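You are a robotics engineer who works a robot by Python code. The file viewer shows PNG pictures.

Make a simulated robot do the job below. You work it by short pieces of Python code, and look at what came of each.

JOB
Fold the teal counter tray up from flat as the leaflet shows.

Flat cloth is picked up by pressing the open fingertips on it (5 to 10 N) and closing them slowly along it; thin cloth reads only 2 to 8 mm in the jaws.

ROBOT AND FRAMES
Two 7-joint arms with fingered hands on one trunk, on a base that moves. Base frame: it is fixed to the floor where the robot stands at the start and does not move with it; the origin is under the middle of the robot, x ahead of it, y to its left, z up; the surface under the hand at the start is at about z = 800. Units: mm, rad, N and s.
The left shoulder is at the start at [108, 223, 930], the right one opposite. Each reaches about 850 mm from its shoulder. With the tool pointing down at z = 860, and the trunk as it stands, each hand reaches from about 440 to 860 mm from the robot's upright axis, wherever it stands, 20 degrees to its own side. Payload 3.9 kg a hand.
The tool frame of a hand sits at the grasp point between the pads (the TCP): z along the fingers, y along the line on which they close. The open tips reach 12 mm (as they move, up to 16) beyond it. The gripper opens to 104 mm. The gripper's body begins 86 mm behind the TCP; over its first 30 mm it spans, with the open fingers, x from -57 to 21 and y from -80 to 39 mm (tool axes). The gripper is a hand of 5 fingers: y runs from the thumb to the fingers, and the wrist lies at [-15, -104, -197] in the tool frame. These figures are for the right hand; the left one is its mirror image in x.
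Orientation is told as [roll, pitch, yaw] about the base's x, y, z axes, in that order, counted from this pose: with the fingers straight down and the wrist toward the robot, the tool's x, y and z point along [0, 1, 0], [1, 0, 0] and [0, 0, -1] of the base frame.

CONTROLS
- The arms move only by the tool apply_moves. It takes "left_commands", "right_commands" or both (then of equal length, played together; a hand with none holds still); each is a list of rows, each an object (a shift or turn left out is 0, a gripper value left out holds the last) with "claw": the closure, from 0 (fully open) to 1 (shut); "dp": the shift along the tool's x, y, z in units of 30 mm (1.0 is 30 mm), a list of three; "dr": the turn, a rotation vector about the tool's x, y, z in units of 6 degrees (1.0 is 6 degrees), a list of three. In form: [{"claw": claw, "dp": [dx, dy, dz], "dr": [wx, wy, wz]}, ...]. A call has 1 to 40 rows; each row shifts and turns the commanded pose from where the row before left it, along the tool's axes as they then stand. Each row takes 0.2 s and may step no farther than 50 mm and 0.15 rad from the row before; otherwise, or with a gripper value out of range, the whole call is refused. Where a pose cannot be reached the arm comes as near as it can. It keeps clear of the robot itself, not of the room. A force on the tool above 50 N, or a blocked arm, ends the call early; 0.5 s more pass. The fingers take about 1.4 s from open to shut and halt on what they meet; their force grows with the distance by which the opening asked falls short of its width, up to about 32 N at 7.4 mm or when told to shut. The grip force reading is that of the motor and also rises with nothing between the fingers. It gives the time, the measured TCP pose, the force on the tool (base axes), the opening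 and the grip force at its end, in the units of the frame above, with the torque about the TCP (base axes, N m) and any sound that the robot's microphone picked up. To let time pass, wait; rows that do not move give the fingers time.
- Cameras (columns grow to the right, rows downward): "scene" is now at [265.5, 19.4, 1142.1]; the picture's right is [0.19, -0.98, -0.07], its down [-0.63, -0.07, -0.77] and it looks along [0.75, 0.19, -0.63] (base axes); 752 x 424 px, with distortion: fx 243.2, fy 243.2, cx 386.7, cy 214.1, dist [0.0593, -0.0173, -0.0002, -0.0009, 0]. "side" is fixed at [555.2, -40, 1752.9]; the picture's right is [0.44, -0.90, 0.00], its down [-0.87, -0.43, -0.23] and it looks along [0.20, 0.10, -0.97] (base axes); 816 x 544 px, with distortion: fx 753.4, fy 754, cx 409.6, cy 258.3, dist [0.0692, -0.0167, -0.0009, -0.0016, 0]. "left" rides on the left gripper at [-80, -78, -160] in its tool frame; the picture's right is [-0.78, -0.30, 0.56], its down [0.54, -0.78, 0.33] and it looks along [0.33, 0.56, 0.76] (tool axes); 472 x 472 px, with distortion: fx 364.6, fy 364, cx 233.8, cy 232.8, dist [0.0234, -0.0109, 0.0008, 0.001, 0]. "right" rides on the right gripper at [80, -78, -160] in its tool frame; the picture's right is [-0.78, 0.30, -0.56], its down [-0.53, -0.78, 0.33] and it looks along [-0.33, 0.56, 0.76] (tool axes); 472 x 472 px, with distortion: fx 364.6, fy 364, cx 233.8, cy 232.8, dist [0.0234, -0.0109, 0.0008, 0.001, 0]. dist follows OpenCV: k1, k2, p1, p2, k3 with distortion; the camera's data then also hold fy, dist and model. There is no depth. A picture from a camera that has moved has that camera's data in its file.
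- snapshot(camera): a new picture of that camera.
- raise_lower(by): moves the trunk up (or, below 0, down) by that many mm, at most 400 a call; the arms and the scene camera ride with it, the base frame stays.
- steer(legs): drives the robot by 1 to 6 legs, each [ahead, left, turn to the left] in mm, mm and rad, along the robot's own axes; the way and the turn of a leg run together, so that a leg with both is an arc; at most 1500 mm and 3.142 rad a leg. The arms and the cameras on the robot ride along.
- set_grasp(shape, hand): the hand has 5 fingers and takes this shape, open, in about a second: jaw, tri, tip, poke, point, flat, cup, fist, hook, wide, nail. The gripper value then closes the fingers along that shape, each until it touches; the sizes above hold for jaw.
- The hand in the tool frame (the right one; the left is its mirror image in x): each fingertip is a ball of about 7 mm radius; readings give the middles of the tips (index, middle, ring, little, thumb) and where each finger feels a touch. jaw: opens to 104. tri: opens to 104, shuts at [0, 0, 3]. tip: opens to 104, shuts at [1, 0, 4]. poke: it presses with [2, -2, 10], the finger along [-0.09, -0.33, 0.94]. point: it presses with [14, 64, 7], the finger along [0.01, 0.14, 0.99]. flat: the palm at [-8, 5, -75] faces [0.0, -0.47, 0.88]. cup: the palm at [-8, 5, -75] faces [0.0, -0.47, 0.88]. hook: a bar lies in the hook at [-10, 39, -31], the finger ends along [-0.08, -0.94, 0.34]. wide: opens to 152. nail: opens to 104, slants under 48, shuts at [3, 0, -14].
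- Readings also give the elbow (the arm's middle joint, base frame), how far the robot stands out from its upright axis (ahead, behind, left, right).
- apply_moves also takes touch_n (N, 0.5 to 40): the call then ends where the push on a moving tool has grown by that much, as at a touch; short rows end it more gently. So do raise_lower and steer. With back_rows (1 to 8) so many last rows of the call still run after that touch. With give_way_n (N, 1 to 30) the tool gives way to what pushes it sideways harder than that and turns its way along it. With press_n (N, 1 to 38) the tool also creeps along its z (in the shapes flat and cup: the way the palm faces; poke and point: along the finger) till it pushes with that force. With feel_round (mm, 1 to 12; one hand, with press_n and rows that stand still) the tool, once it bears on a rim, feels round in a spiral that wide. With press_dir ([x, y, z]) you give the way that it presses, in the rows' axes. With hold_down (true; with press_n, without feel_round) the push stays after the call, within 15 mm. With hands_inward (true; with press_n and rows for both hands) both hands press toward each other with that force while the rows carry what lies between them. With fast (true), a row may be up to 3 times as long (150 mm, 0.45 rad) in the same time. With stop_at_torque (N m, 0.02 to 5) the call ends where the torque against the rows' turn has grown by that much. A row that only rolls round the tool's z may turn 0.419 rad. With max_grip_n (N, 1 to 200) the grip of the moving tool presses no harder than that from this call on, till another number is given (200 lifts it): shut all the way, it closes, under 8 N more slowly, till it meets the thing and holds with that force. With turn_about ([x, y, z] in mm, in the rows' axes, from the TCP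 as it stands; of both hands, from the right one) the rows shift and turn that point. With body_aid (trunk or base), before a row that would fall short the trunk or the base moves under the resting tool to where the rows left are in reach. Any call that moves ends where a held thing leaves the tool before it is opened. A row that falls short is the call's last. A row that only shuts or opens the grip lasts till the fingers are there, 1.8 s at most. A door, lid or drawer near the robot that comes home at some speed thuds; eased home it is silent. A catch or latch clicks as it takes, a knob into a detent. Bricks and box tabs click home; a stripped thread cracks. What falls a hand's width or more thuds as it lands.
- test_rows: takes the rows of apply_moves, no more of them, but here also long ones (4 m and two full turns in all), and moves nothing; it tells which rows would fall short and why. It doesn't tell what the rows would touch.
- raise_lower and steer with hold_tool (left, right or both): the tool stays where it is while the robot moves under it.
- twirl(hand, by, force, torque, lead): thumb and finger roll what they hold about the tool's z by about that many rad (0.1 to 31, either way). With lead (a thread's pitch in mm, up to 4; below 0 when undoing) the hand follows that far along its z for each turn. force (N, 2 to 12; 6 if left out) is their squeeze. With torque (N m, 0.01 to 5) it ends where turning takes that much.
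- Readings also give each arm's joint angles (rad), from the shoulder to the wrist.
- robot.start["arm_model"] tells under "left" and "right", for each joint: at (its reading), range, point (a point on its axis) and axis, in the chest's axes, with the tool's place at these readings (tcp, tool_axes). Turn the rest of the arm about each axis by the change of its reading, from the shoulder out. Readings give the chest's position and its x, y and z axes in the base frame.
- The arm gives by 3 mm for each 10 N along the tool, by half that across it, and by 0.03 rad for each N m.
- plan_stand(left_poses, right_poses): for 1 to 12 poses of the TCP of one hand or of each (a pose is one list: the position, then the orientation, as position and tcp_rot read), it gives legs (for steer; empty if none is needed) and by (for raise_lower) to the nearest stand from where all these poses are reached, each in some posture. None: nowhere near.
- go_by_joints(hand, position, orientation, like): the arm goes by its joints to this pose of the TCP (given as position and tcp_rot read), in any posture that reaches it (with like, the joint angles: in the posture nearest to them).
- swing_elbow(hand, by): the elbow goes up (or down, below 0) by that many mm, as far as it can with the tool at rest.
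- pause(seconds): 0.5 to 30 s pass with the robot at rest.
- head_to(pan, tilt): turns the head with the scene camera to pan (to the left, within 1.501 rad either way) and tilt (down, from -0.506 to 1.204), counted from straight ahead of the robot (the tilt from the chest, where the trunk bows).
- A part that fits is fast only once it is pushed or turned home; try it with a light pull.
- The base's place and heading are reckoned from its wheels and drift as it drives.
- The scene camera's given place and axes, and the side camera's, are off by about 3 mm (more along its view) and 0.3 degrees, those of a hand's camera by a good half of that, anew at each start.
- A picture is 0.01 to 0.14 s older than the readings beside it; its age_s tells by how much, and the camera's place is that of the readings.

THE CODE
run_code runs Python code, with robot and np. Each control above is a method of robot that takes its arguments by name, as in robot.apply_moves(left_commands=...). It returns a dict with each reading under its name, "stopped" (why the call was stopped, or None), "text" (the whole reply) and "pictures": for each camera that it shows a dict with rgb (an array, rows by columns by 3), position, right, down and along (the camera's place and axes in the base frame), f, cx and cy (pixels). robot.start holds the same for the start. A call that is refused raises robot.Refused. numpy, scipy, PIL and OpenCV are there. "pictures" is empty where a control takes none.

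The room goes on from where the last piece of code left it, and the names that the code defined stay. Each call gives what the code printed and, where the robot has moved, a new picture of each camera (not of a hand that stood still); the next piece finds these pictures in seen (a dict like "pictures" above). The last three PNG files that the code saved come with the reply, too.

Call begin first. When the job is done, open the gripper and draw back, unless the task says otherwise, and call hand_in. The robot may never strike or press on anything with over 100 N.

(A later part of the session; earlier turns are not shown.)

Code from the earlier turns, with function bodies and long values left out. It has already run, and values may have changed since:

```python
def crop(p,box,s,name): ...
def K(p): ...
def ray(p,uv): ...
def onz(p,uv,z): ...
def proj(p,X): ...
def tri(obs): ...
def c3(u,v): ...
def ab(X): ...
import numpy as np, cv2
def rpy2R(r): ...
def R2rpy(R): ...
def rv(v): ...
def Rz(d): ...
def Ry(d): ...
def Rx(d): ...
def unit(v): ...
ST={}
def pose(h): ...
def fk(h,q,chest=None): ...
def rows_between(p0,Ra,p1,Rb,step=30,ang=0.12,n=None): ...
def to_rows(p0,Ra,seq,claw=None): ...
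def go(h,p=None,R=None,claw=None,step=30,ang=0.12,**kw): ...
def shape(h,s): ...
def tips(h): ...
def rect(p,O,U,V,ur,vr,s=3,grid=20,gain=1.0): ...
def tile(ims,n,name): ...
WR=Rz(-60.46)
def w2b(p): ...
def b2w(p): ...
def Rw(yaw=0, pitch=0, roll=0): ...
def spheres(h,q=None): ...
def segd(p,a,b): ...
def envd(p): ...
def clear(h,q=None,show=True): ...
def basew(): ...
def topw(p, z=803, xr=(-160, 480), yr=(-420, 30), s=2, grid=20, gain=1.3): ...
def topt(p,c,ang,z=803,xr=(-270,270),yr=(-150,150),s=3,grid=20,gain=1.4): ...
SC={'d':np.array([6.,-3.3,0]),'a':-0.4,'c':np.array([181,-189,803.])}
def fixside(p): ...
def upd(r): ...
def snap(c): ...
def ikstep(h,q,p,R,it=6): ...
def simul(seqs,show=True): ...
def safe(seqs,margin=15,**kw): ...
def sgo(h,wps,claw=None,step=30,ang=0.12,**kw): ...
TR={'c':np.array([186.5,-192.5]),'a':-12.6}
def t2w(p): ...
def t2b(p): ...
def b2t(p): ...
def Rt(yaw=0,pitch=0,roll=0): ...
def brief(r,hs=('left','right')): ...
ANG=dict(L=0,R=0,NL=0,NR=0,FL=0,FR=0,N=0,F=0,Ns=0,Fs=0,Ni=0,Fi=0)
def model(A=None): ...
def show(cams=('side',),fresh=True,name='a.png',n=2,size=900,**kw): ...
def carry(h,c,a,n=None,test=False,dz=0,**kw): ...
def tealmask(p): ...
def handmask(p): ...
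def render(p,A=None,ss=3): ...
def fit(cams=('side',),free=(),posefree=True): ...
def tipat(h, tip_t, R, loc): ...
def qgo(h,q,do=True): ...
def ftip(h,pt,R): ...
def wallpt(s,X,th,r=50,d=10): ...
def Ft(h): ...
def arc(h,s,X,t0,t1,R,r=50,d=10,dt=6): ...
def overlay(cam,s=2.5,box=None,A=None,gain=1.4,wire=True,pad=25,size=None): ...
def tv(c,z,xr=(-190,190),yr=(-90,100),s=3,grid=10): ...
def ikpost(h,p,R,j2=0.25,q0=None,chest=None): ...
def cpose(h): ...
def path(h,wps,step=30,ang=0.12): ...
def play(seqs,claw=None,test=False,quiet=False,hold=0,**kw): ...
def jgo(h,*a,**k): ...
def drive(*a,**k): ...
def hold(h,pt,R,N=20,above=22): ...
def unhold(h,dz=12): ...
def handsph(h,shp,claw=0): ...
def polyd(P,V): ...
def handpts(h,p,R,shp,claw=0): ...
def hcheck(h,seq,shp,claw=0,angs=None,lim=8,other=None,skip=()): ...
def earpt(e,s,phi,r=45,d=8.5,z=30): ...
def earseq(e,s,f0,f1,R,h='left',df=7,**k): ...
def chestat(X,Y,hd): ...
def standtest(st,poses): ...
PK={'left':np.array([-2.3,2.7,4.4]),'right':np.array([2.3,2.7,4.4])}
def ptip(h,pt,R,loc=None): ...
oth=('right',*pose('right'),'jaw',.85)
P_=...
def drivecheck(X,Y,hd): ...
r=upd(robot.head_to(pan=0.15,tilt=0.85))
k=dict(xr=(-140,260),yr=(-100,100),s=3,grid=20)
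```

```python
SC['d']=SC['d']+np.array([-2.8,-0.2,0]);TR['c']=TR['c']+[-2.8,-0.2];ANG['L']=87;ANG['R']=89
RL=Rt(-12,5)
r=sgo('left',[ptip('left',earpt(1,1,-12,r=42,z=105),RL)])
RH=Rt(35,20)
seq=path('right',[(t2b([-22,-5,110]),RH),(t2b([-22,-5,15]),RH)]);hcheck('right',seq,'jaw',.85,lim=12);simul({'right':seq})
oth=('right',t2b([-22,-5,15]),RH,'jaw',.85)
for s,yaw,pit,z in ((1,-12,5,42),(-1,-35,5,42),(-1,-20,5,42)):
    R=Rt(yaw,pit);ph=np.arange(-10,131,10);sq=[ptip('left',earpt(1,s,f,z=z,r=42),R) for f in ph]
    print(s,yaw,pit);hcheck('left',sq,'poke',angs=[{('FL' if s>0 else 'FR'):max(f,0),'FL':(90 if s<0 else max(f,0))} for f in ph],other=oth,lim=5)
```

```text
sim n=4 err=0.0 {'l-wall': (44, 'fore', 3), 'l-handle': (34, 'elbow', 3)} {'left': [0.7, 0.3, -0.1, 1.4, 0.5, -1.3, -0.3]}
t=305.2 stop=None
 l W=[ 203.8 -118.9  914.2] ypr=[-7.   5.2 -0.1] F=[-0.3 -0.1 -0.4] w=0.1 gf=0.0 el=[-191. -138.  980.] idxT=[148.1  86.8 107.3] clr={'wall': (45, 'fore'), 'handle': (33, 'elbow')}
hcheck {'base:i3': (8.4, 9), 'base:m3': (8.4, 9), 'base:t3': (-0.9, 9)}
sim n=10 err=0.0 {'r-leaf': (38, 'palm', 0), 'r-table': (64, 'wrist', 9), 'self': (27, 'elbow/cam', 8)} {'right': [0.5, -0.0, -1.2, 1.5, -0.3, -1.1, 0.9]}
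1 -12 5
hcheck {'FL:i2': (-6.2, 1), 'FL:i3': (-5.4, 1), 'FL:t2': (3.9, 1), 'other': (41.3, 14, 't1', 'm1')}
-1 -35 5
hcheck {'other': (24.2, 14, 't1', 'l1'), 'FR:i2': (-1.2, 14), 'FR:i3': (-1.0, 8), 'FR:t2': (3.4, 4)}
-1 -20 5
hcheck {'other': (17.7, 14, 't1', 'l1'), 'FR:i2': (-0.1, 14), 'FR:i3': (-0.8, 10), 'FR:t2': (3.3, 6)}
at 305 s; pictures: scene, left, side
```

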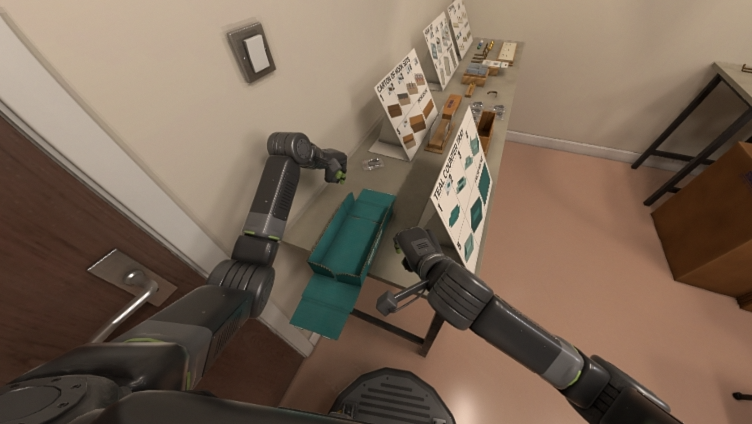

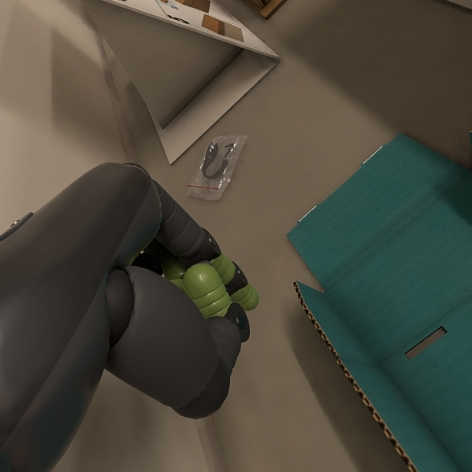

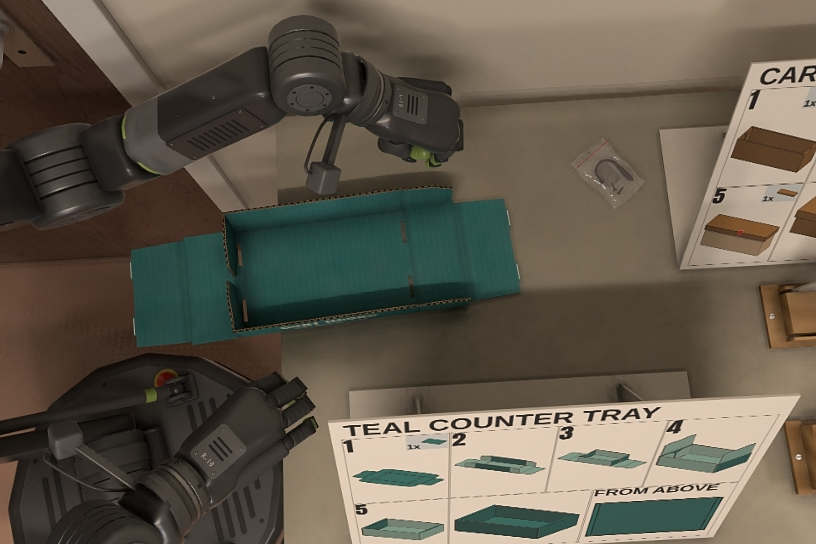

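```python
RH=Rt(56,20)
seq=path('right',[(t2b([-30,0,110]),RH),(t2b([-30,0,35]),RH)]);hcheck('right',seq,'jaw',.85,lim=12)
r=safe({'right':seq})
hold('right',(-30,0),RH,14,above=26);print(b2w(tips('right')[4]))
oth=('right',*pose('right'),'jaw',.85)
def pseq(e,s,f0,f1,R,df=7,**k):
    ph=np.linspace(f0,f1,int(abs(f1-f0)/df)+2)[1:]
    return [ptip('left',earpt(e,s,f,**k),R) for f in ph],ph
K1=dict(r=43,z=41)
RL=Rt(-12,5);sq,ph=pseq(1,1,-12,130,RL,**K1)
hcheck('left',sq,'poke',angs=[{'FL':max(f,0)} for f in ph],other=oth,lim=5)
app=path('left',[ptip('left',earpt(1,1,-14,**K1),RL)]);simul({'left':app+sq})
RL2=Rt(-35,5);sq2,ph=pseq(1,-1,-12,130,RL2,**K1)
hcheck('left',sq2,'poke',angs=[{'FR':max(f,0),'FL':90} for f in ph],other=oth,lim=5)
simul({'left':path('left',[ptip('left',earpt(1,-1,-14,r=43,z=100),RL2)])+sq2})
```

```text
hcheck {}
sim n=9 err=0.0 {'r-leaf': (38, 'palm', 0), 'self': (41, 'cam/palm', 5)} {'right': [0.6, 0.1, -1.2, 1.6, 0.2, -0.9, 0.5]}
t=308.1 stop=None
 r W=[  33.1 -222.8  840. ] ypr=[60.4 19.9 -0.1] F=[-0.7 -0.5  0.5] w=15.3 gf=0.0 el=[ -82. -670.  944.] idxT=[-27.7  14.9  37.6] clr={}
t=311.9 stop=None
 r W=[  34.6 -220.3  819.5] ypr=[60.5 20.3  0. ] F=[-1.3 -2.7 15.6] w=15.6 gf=0.0 el=[ -89. -669.  941.] idxT=[-26.   17.2  17.3] clr={} touch=[None, None, None, None, [2.6, -16.1, 11.6]]
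[  28.9 -230.1  812.5]
hcheck {'FL:i2': (-6.2, 1), 'FL:i3': (-5.3, 1), 'FL:t2': (2.8, 0), 'other': (35.1, 20, 't1', 'l1')}
sim n=24 err=0.0 {'l-wall': (42, 'fore', 2), 'l-handle': (35, 'elbow', 0), 'self': (26, 'wrist/palm', 23)} {'left': [0.4, 0.2, -0.2, 1.6, 0.4, -1.3, -0.2]}
hcheck {'FR:i3': (-1.0, 20), 'other': (16.2, 20, 't1', 'l1'), 'FR:i2': (-1.2, 20), 'FR:t2': (2.5, 6)}
sim n=27 err=0.1 {'l-wall': (65, 'fore', 0), 'l-handle': (43, 'elbow', 0), 'l-leaf': (69, 'cam', 5), 'self': (10, 'elbow/cam', 5)} {'left': [0.5, 0.2, -0.3, 1.5, 0.7, -1.3, -0.5]}
at 312 s; pictures: scene, right, side
```

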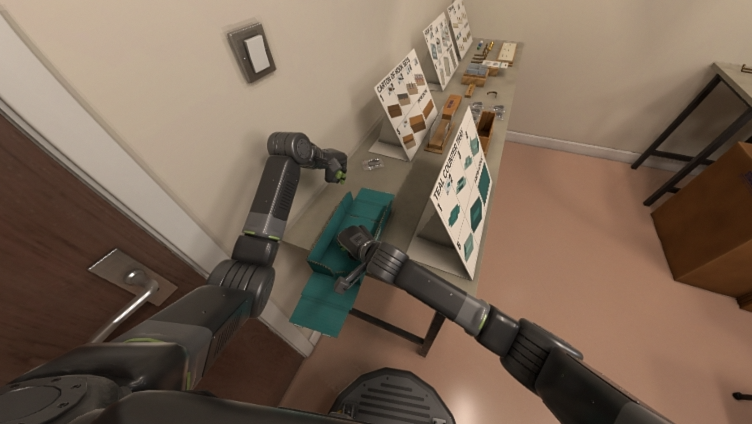

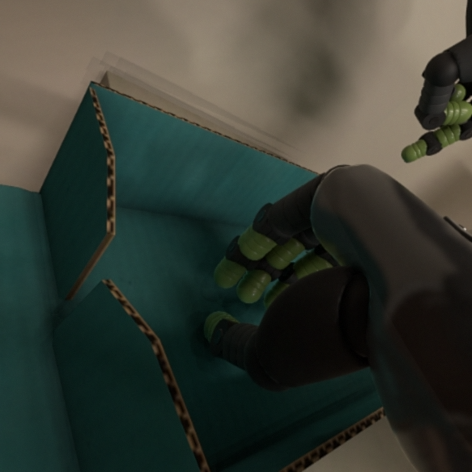

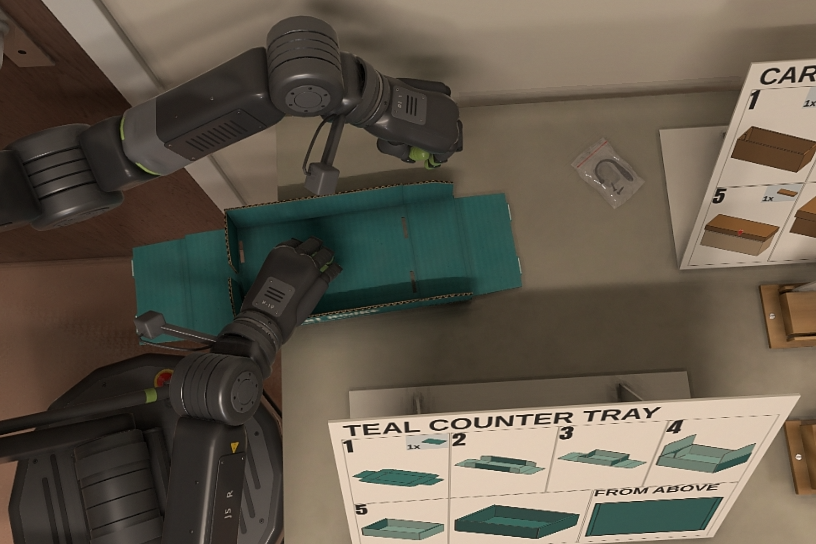

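```python
snap('side');snap('left');fit(('side',))
a=[overlay('side',size=900),overlay('left',size=600)]
RL=Rt(-12,5)
r=sgo('left',[ptip('left',earpt(1,1,-15,r=43,z=100),RL),ptip('left',earpt(1,1,-15,**K1),RL)])
r=safe({'left':pseq(1,1,-15,128,RL,**K1)[0]},hold=3);print('Ft',Ft('left'))
ANG['FL']=126;snap('side');snap('left');a+=[overlay('side',size=900),overlay('left',size=600)]
r=safe({'left':pseq(1,1,128,55,RL,df=12,**K1)[0]},hold=1)
r=sgo('left',[ptip('left',earpt(1,1,55,r=43,z=100),RL)])
ANG['FL']=90;snap('side');snap('left');a+=[overlay('side',size=900),overlay('left',size=600)]
tile(a,2,'a.png')
```

```text
fit 10029 [  66.5 -213.1] 5.0 {}
sim n=3 err=0.0 {'l-wall': (36, 'fore', 2), 'l-handle': (31, 'elbow', 0), 'self': (69, 'cam/palm', 2)} {'left': [0.7, 0.3, -0.1, 1.2, 0.5, -1.2, -0.3]}
t=313.6 stop=None
 l W=[ 205.3 -111.1  852.2] ypr=[-6.8  5.3 -0.1] F=[-1.   0.5  0.4] w=0.1 gf=0.1 el=[-201. -145.  970.] idxT=[147.9  87.6  45.3] clr={'wall': (37, 'fore'), 'handle': (35, 'elbow')}
sim n=21 err=0.1 {'l-wall': (40, 'fore', 0), 'l-handle': (39, 'elbow', 0), 'self': (29, 'wrist/palm', 20)} {'left': [0.5, 0.2, -0.2, 1.6, 0.4, -1.3, -0.2]}
t=318.8 stop=None
 l W=[ 150.6 -173.3  849.9] ypr=[-6.8  5.3 -0.1] F=[ 1.3 -0.  -0.3] w=0.1 gf=0.0 el=[-249. -167.  930.] idxT=[87.  30.4 43.4] clr={'handle': (61, 'elbow')} touch=[[1.1, -5.4, 3.2], None, None, None, None]
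Ft [ 1.2 -0.1 -0.3]
sim n=7 err=0.2 {'l-handle': (57, 'elbow', 6), 'self': (31, 'wrist/palm', 0)} {'left': [0.6, 0.2, -0.2, 1.3, 0.5, -1.2, -0.2]}
t=321.3 stop=None
 l W=[ 201.8 -161.4  849.5] ypr=[-6.8  5.4 -0.1] F=[-0.6  0.2 -0.4] w=0.1 gf=0.0 el=[-204. -167.  951.] idxT=[139.   37.8  43. ] clr={'handle': (56, 'elbow')}
sim n=2 err=0.0 {'l-handle': (50, 'elbow', 1), 'self': (59, 'elbow/cam', 1)} {'left': [0.7, 0.2, -0.2, 1.4, 0.5, -1.3, -0.2]}
t=322.2 stop=None
 l W=[ 201.2 -161.   910.9] ypr=[-6.8  5.3 -0.1] F=[-0.1 -1.1 -0.4] w=0.1 gf=0.1 el=[-189. -160.  970.] idxT=[138.4  38.2 104.4] clr={'handle': (48, 'elbow')}
at 322 s; pictures: scene, left, side, a.png
```

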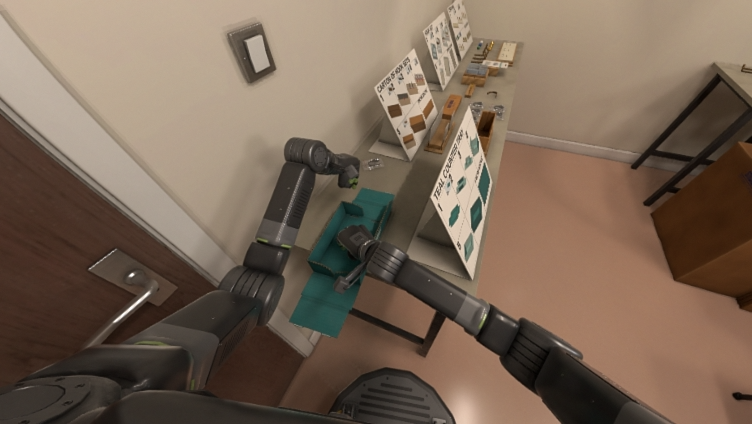

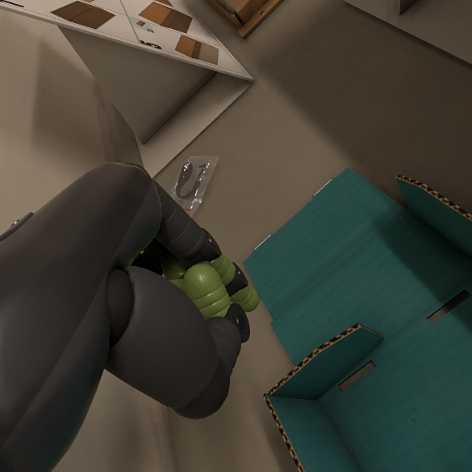

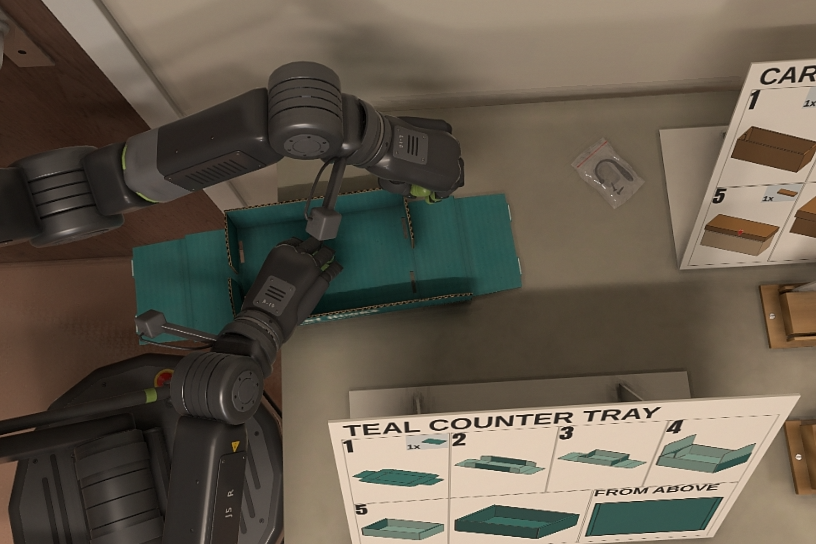

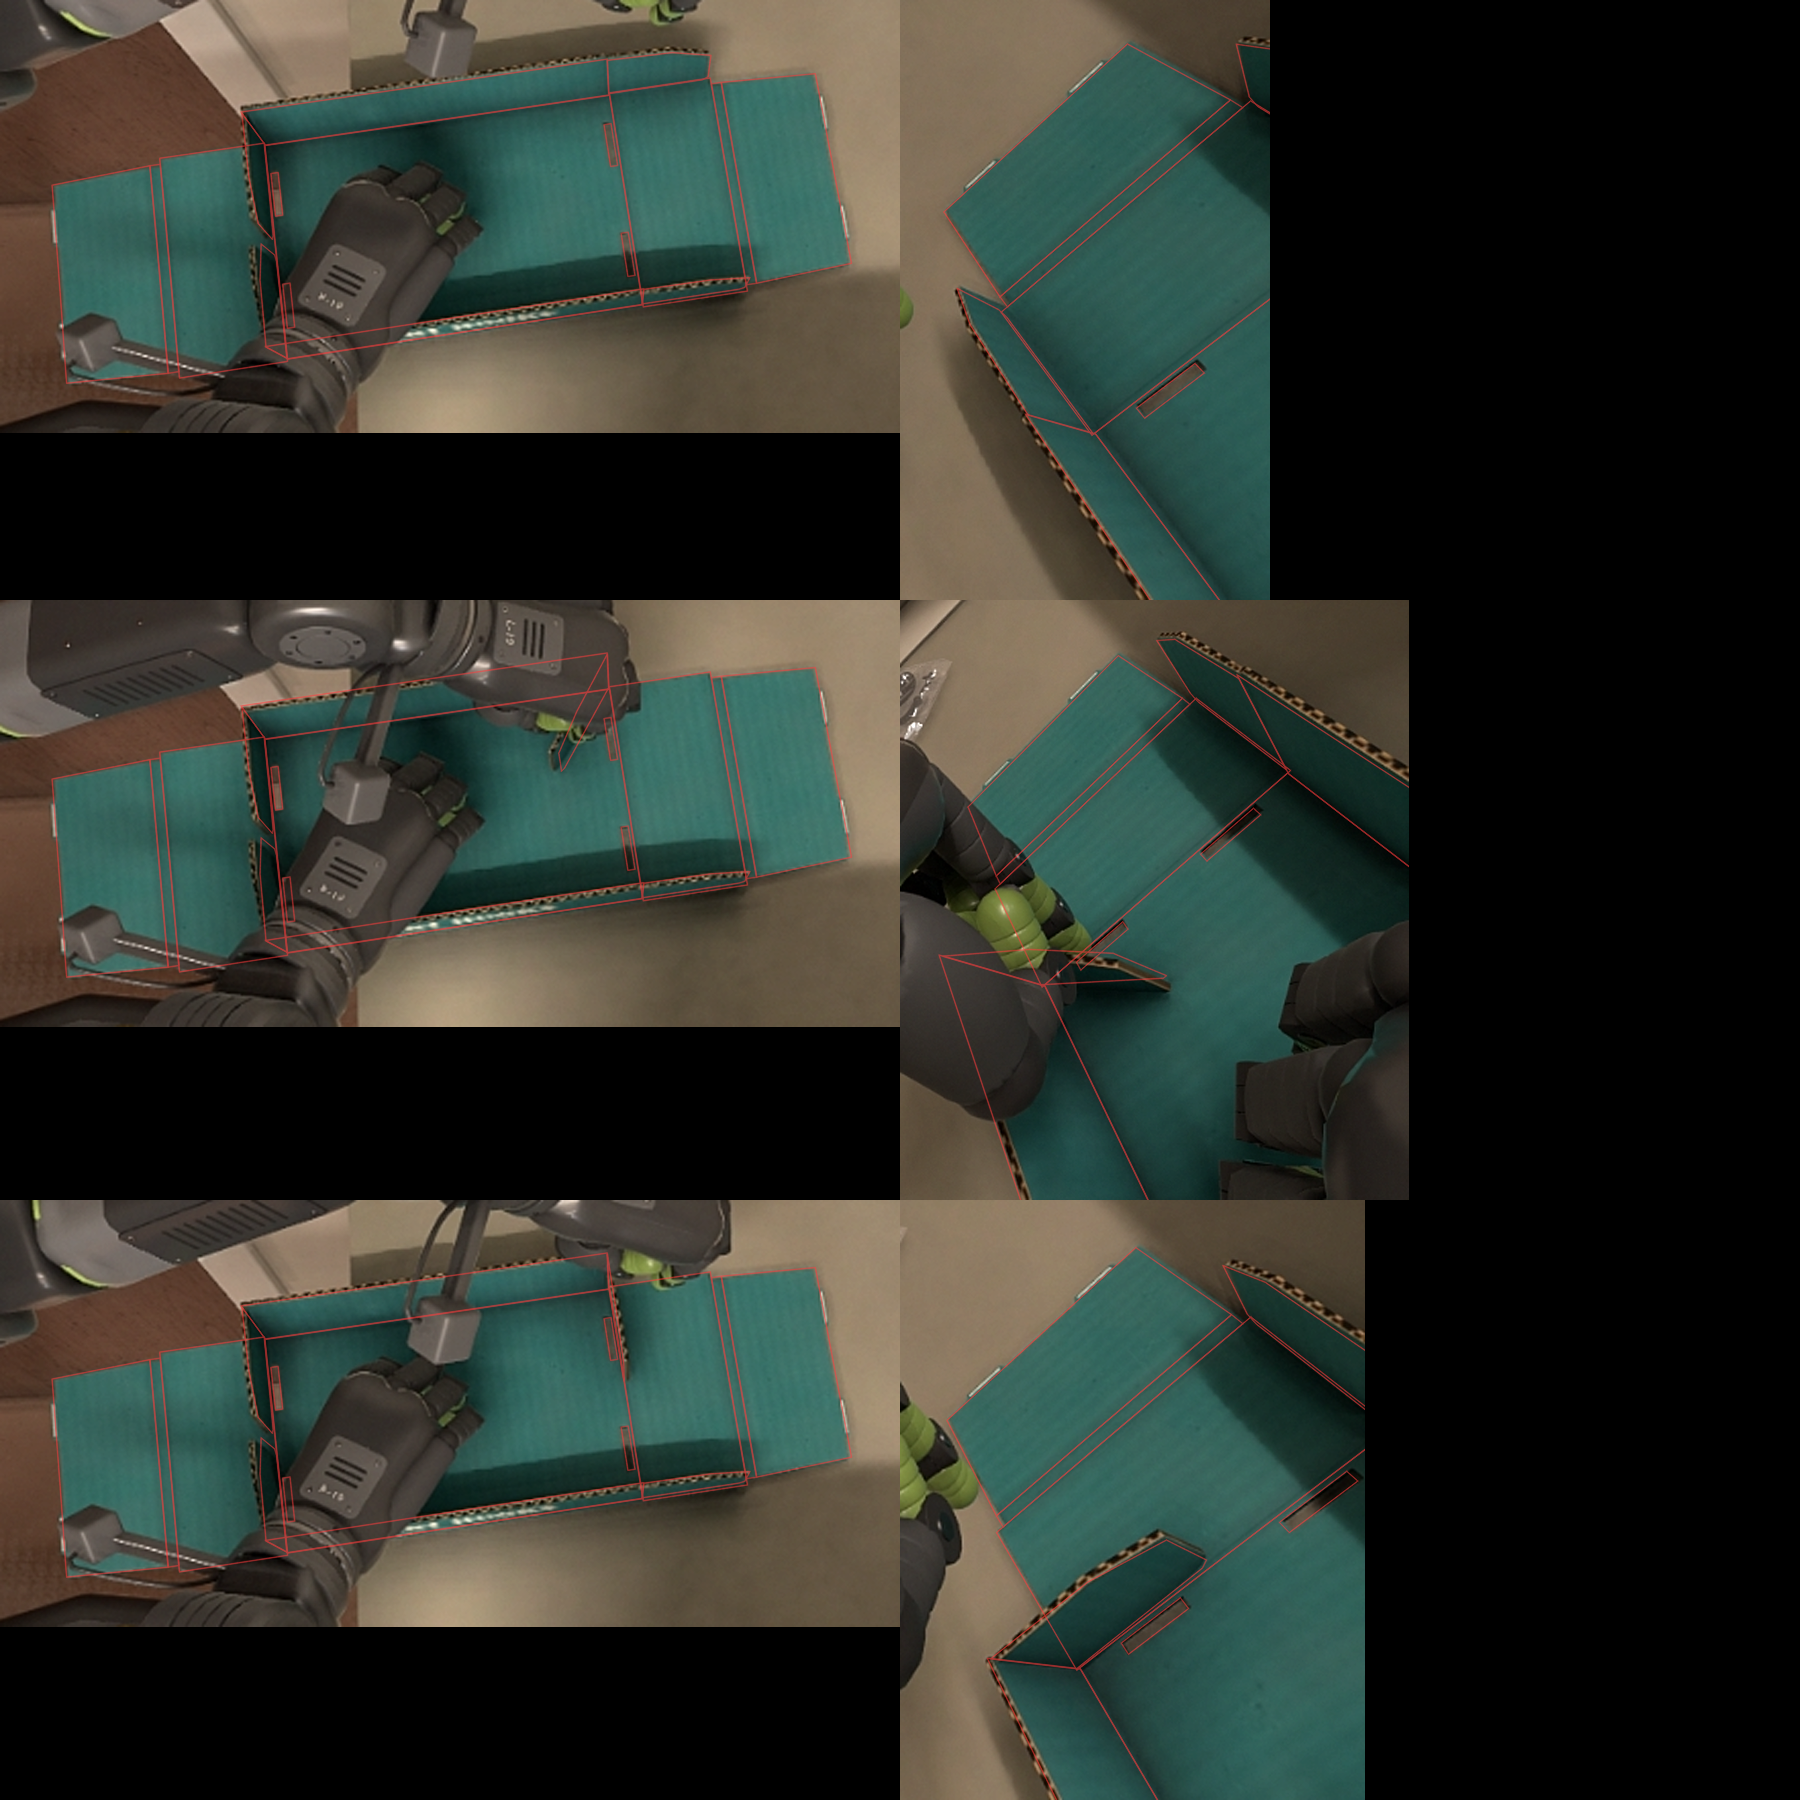

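```python
RL2=Rt(-35,3)
r=sgo('left',[ptip('left',earpt(1,-1,-14,r=43,z=95),RL2),ptip('left',earpt(1,-1,-14,**K1),RL2)],margin=3)
sq,ph=pseq(1,-1,-14,131,RL2,**K1)
hcheck('left',sq,'poke',angs=[{'FR':max(f,0)} for f in ph],other=('right',*pose('right'),'jaw',.85),lim=5)
r=safe({'left':sq},hold=3,margin=3);print('Ft',Ft('left'))
ANG['FR']=126;snap('side');snap('left');a=[overlay('side',size=900),overlay('left',size=600)]
r=safe({'left':pseq(1,-1,131,55,RL2,df=12,**K1)[0]},hold=1,margin=3)
r=sgo('left',[ptip('left',earpt(1,-1,55,r=43,z=90),RL2),(t2b([205,45,100]),Rt(-10,0))],margin=3)
ANG['FR']=90;snap('side');snap('left');a+=[overlay('side',size=900),overlay('left',size=600)]
tile(a,2,'a.png')
```

```text
sim n=7 err=0.0 {'l-handle': (57, 'elbow', 0), 'l-leaf': (72, 'cam', 4), 'self': (9, 'elbow/cam', 6)} {'left': [0.7, 0.1, -0.3, 1.2, 0.6, -1.2, -0.5]}
t=324.1 stop=None
 l W=[ 224.7 -285.5  847.9] ypr=[-29.6   3.3   0.1] F=[-0.1 -1.4  0.1] w=0.1 gf=0.0 el=[-164. -164.  988.] idxT=[150.2 -87.5  41.4] clr={'handle': (64, 'elbow')}
hcheck {'other': (19.1, 20, 't1', 'l1'), 'FR:i2': (-1.1, 20), 'FR:i3': (-1.0, 14), 'FR:t2': (2.9, 6)}
sim n=21 err=0.1 {'l-wall': (47, 'elbow', 20), 'l-handle': (2, 'elbow', 20), 'self': (18, 'wrist/palm', 20)} {'left': [0.6, 0.4, -0.5, 1.5, 0.8, -1.2, -0.3]}
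Traceback (most recent call last):
  File "code51", line 6, in <module>
    r=safe({'left':sq},hold=3,margin=3);print('Ft',Ft('left'))
Exception: pre-check failed
at 324 s; pictures: scene, left, side
```

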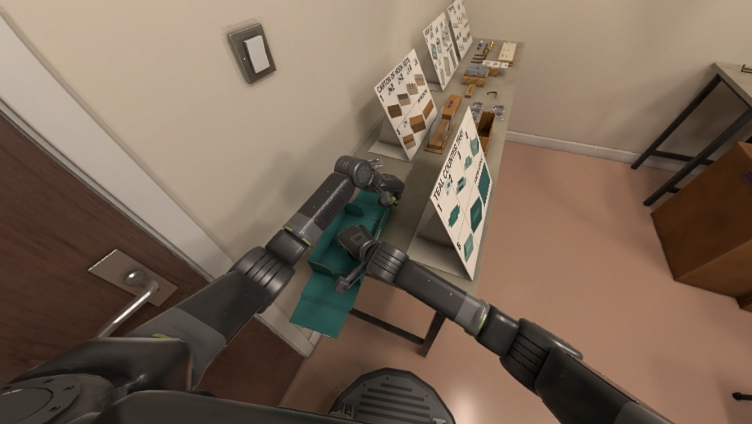

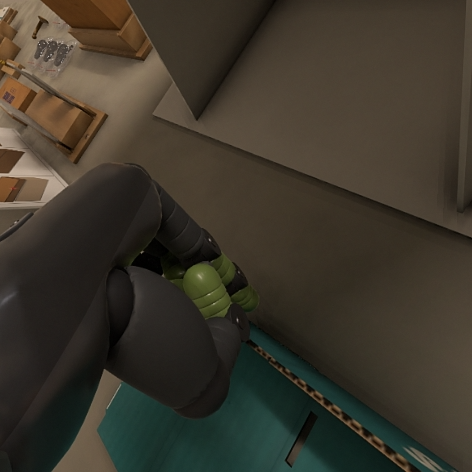

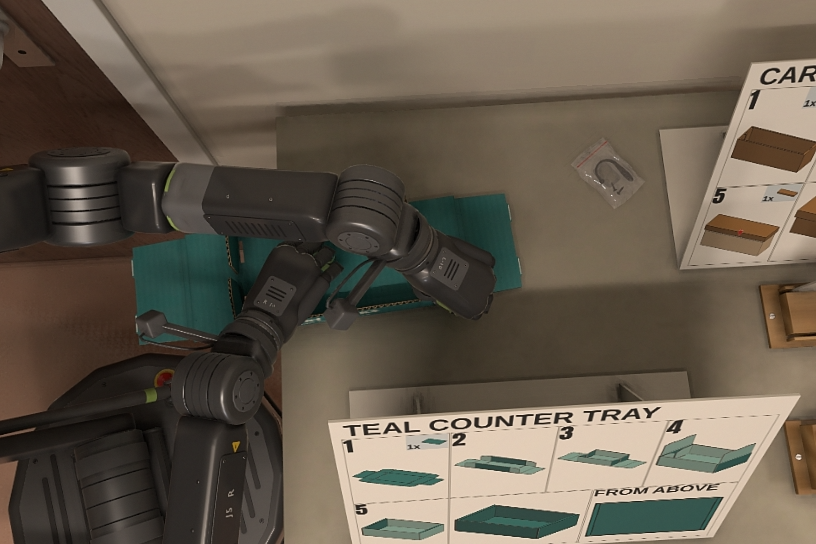

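```python
r=safe({'left':pseq(1,-1,-14,55,RL2,**K1)[0]},hold=1,margin=10)
r=upd(robot.swing_elbow(hand='left',by=-22));brief(r,['left'])
r=safe({'left':pseq(1,-1,55,131,RL2,**K1)[0]},hold=3,margin=10);print('Ft',Ft('left'))
ANG['FR']=126;snap('side');snap('left');a=[overlay('side',size=900),overlay('left',size=600)]
r=safe({'left':pseq(1,-1,131,55,RL2,df=12,**K1)[0]},hold=1,margin=3)
r=sgo('left',[ptip('left',earpt(1,-1,55,r=43,z=90),RL2),(t2b([205,45,100]),Rt(-10,0))],margin=3)
ANG['FR']=90;snap('side');snap('left');a+=[overlay('side',size=900),overlay('left',size=600)]
tile(a,2,'a.png')
```

```text
sim n=10 err=0.1 {'l-wall': (70, 'elbow', 9), 'l-handle': (34, 'elbow', 9), 'self': (39, 'fore/palm', 0)} {'left': [0.8, 0.3, -0.5, 1.2, 0.8, -1.1, -0.4]}
t=326.9 stop=None
 l W=[ 212.2 -235.9  848.1] ypr=[-29.5   3.3   0.1] F=[ 0.5 -1.  -0.8] w=0.1 gf=0.1 el=[-182. -138.  990.] idxT=[143.9 -39.3  41.5] clr={'handle': (35, 'elbow')} touch=[[-2.1, -4.4, 2.6], None, None, None, None]
t=328.0 stop=None
 l W=[ 212.4 -236.   847.8] ypr=[-29.6   3.3   0.1] F=[ 2.  -0.2 -0.5] w=0.1 gf=0.1 el=[-179. -177.  973.] idxT=[137.9 -35.1  41.4] clr={} touch=[[-3.9, -11.9, 1.0], None, None, None, None]
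sim n=11 err=0.1 {'l-handle': (53, 'elbow', 9), 'self': (18, 'wrist/palm', 10)} {'left': [0.5, 0.2, -0.3, 1.5, 0.7, -1.3, -0.5]}
t=331.2 stop=None
 l W=[ 156.2 -235.3  848.5] ypr=[-29.5   3.3   0.1] F=[1.5 0.3 1.1] w=0.1 gf=0.0 el=[-227. -150.  949.] idxT=[ 87.8 -32.4  41.7] clr={'handle': (41, 'elbow')} touch=[[-8.8, 3.6, -10.9], None, None, None, None]
Ft [1.6 0.1 1.1]
sim n=7 err=0.2 {'l-handle': (39, 'elbow', 0), 'self': (25, 'wrist/palm', 0)} {'left': [0.7, 0.2, -0.4, 1.2, 0.7, -1.2, -0.5]}
t=333.1 stop=None
 l W=[ 210.7 -236.7  850.6] ypr=[-29.6   3.3   0.2] F=[-0.4 -0.1 -1.2] w=0.1 gf=0.0 el=[-179. -166.  975.] idxT=[141.9 -38.6  43.8] clr={'handle': (61, 'elbow')}
sim n=6 err=0.0 {'l-handle': (57, 'elbow', 1), 'self': (51, 'elbow/cam', 0)} {'left': [1.0, 0.2, -0.3, 1.0, 0.5, -1.2, -0.2]}
t=334.9 stop=None
 l W=[ 269.7 -148.7  904.6] ypr=[-4.9  0.2 -0.1] F=[-0.5 -0.4  0. ] w=0.1 gf=0.0 el=[-127. -157. 1036.] idxT=[209.2  44.4  97.7] clr={}
at 335 s; pictures: scene, left, side, a.png
```

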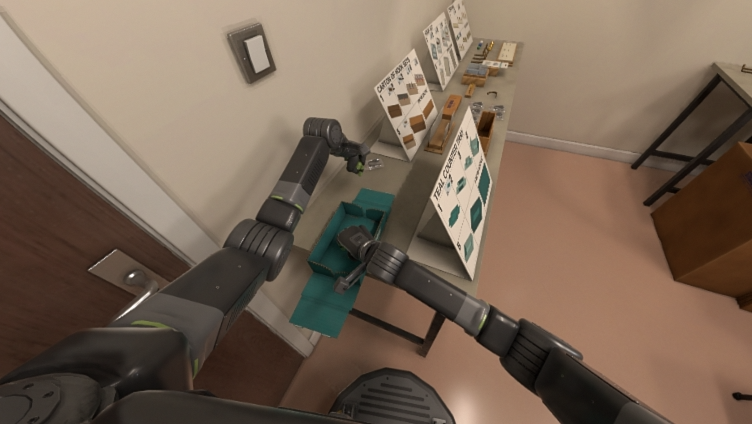

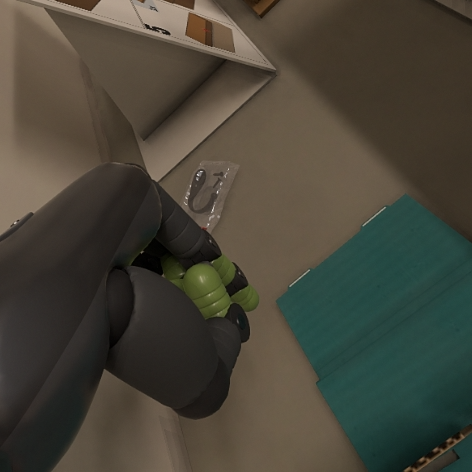

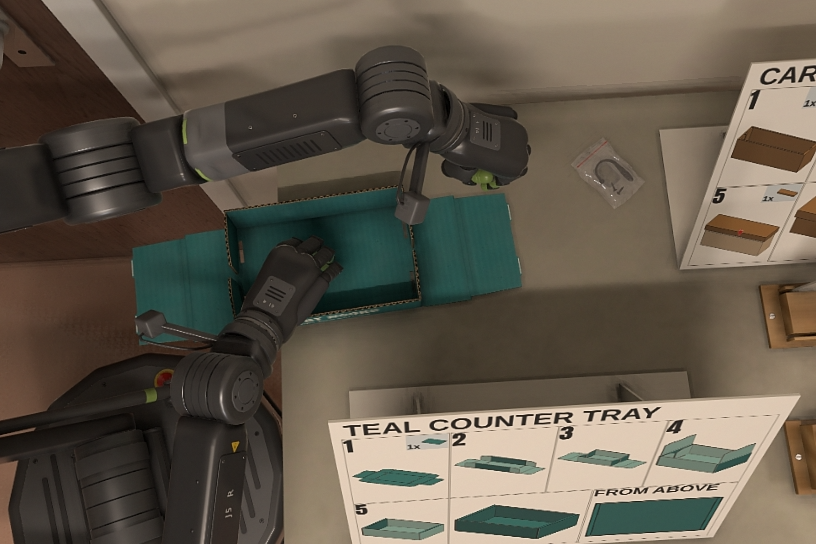

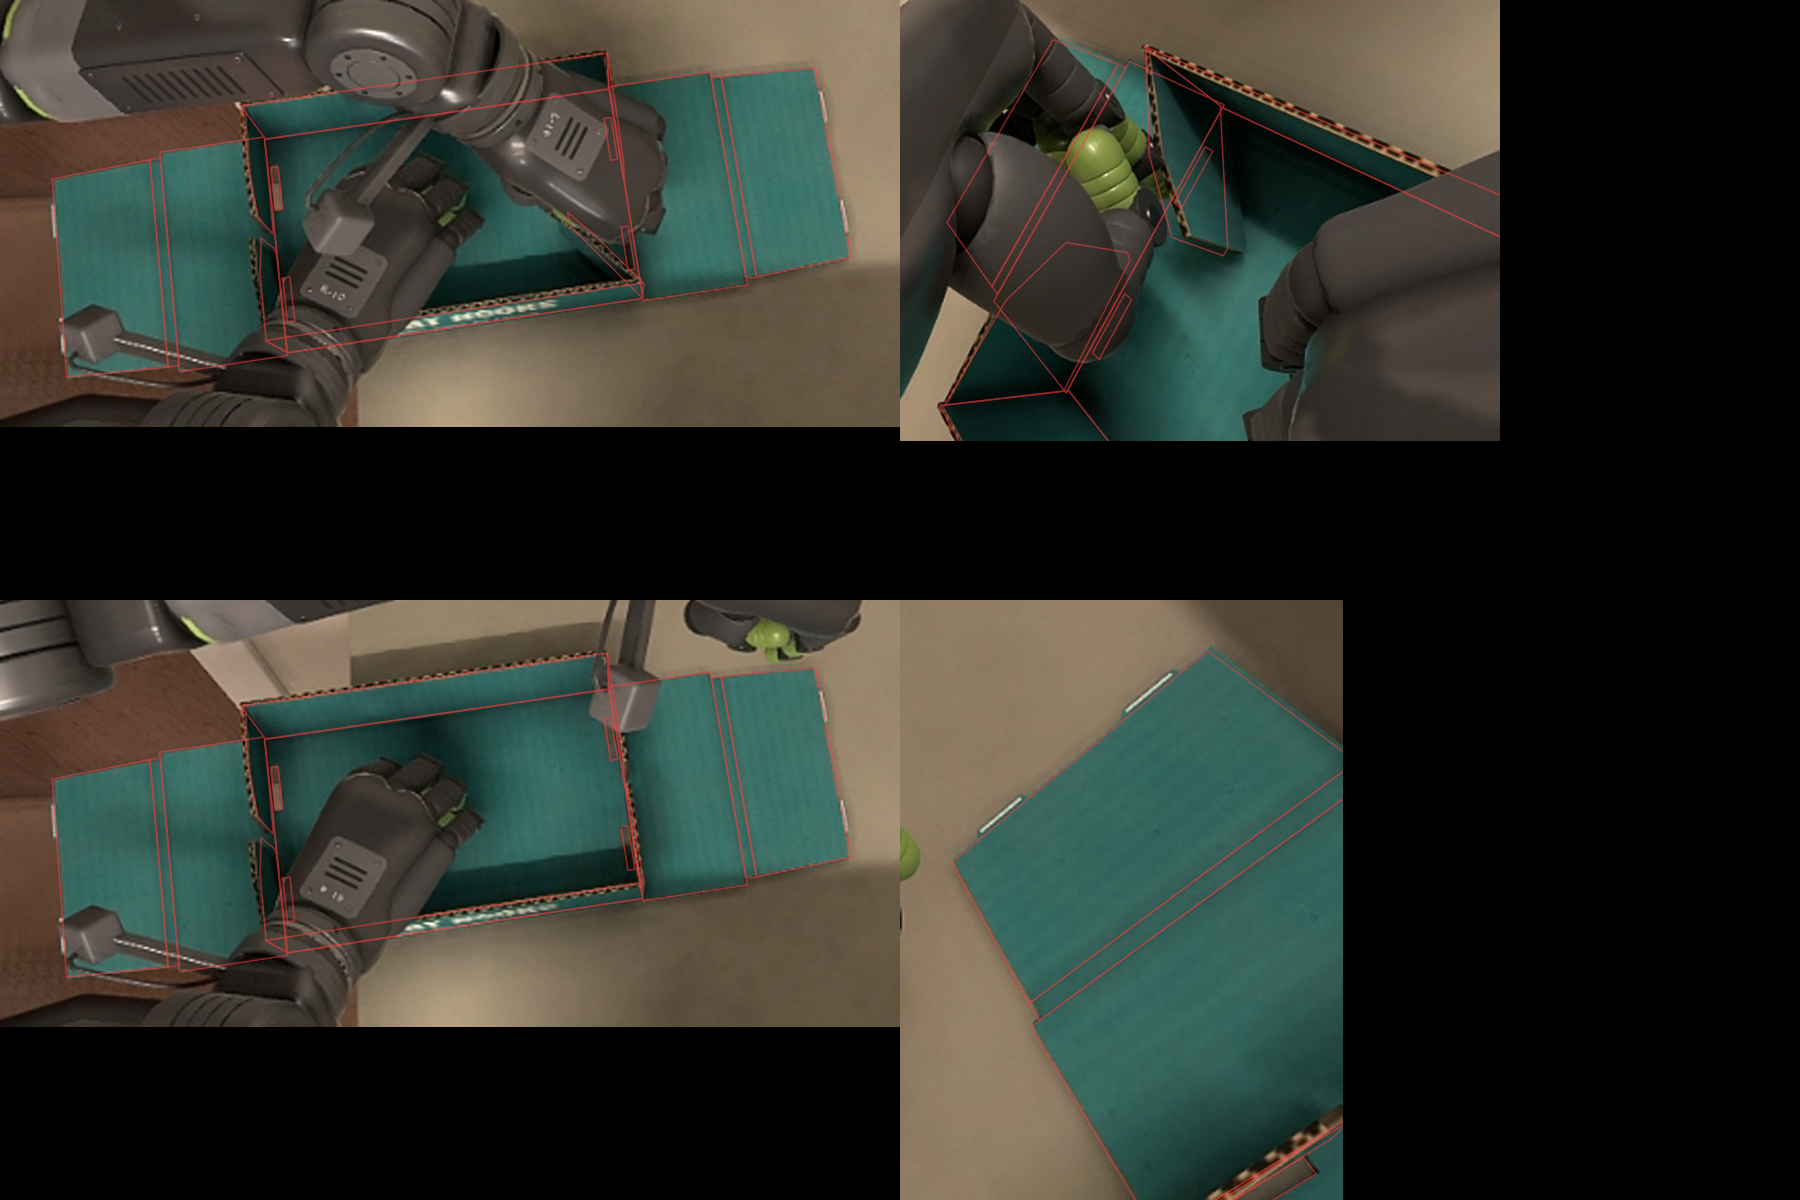

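```python
ANG['R']=90;ANG['NR']=86
shape('left','nail');r=upd(robot.apply_moves(left_commands=[{'claw':0.6}]));print(ST['left_fingertips'],ST['left_grip_width'])
NI=np.array(ST['left_fingertips'][0])
RN=Rt(-30,-2)
seq=path('left',[ptip('left',[259,49,60],RN,NI),ptip('left',[259,49,15],RN,NI)])
hcheck('left',seq+[ptip('left',[259,49,5],RN,NI)],'nail')
r=safe({'left':seq});print(b2t(tips('left')))
r=go('left',*ptip('left',[259,49,0],RN,NI),step=2,touch_n=2);print(b2t(tips('left')))
show(('side','left'),size=900)
```

```text
[[-0.8, 27.4, -14.5], [9.2, -4.2, -46.1], [25.7, -6.5, -54.7], [35.7, -8.7, -60.9], [-0.5, -29.6, -14.4]] 42.5
hcheck {'Fi:i3': (7.7, 5), 'Fi:t3': (5.8, 5)}
sim n=5 err=179.9 {'l-wall': (40, 'fore', 3), 'l-table': (76, 'wrist', 4), 'self': (66, 'elbow/cam', 0)} {'left': [1.2, 0.1, -0.4, 0.2, 0.9, -0.9, -0.9]}
Traceback (most recent call last):
  File "code53", line 8, in <module>
    r=safe({'left':seq});print(b2t(tips('left')))
Exception: pre-check failed
at 338 s; pictures: scene, left, side
```

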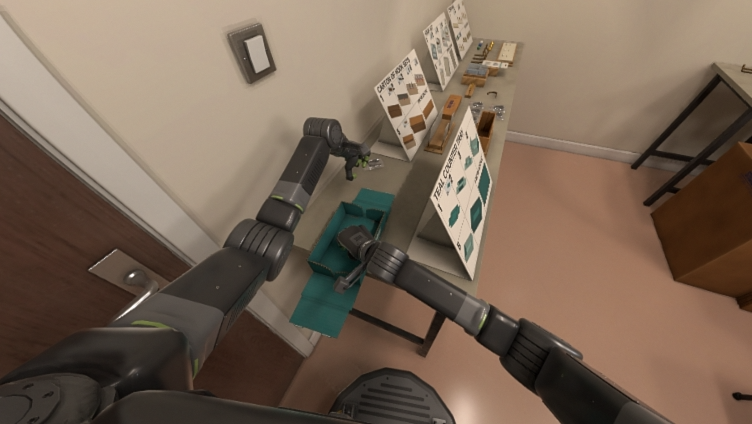

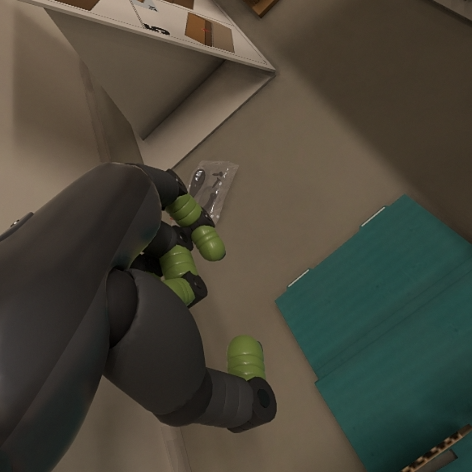

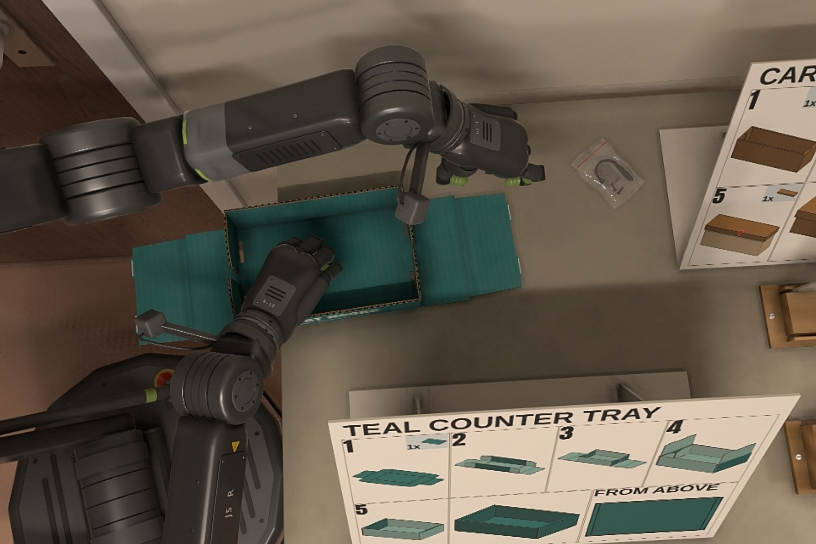

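```python
unhold('right',8)
r=drive(-295,-500,11,hold_tool='both');brief(r)
snap('side');snap('left');snap('right')
k=dict(xr=(-140,260),yr=(-100,100),s=3,grid=20)
tile([tv('side',0,**k),tv('left',0,**k),tv('right',0,**k)],1,'a.png')
seq=path('left',[ptip('left',[259,49,60],RN,NI),ptip('left',[259,49,5],RN,NI)]);simul({'left':seq});play({'left':seq},test=True)
```

```text
None (array([-291.8, -500.9]), np.float64(10.84185494167071))
t=341.1 stop=None
 l W=[ 269.1 -148.1  903.4] ypr=[-5.   0.3 -0.3] F=[-0.4 -0.1 -0.6] w=42.0 gf=0.2 el=[-119. -136.  996.] idxT=[234.2  41.7 114.2] clr={'wall': (66, 'elbow')}
 r W=[  36.4 -219.1  824.6] ypr=[60.5 19.7 -0.1] F=[ 0.6  0.1 -0.3] w=16.1 gf=0.0 el=[ -76. -669.  932.] idxT=[-27.1  12.8  22.2] clr={}
sim n=5 err=0.1 {'l-wall': (29, 'fore', 2), 'l-table': (64, 'wrist', 4), 'self': (61, 'elbow/cam', 4)} {'left': [0.9, 0.3, -0.3, 0.6, 0.8, -1.1, -0.8]}
every row is in reach
left fingertips at the last pose, as now bent (base frame): [[882.0, -44.0, 810.0], [890.0, -13.0, 844.0], [906.0, -9.0, 852.0], [917.0, -7.0, 858.0], [878.0, 12.0, 813.0]]
at 341 s; pictures: scene, right, side, a.png
```

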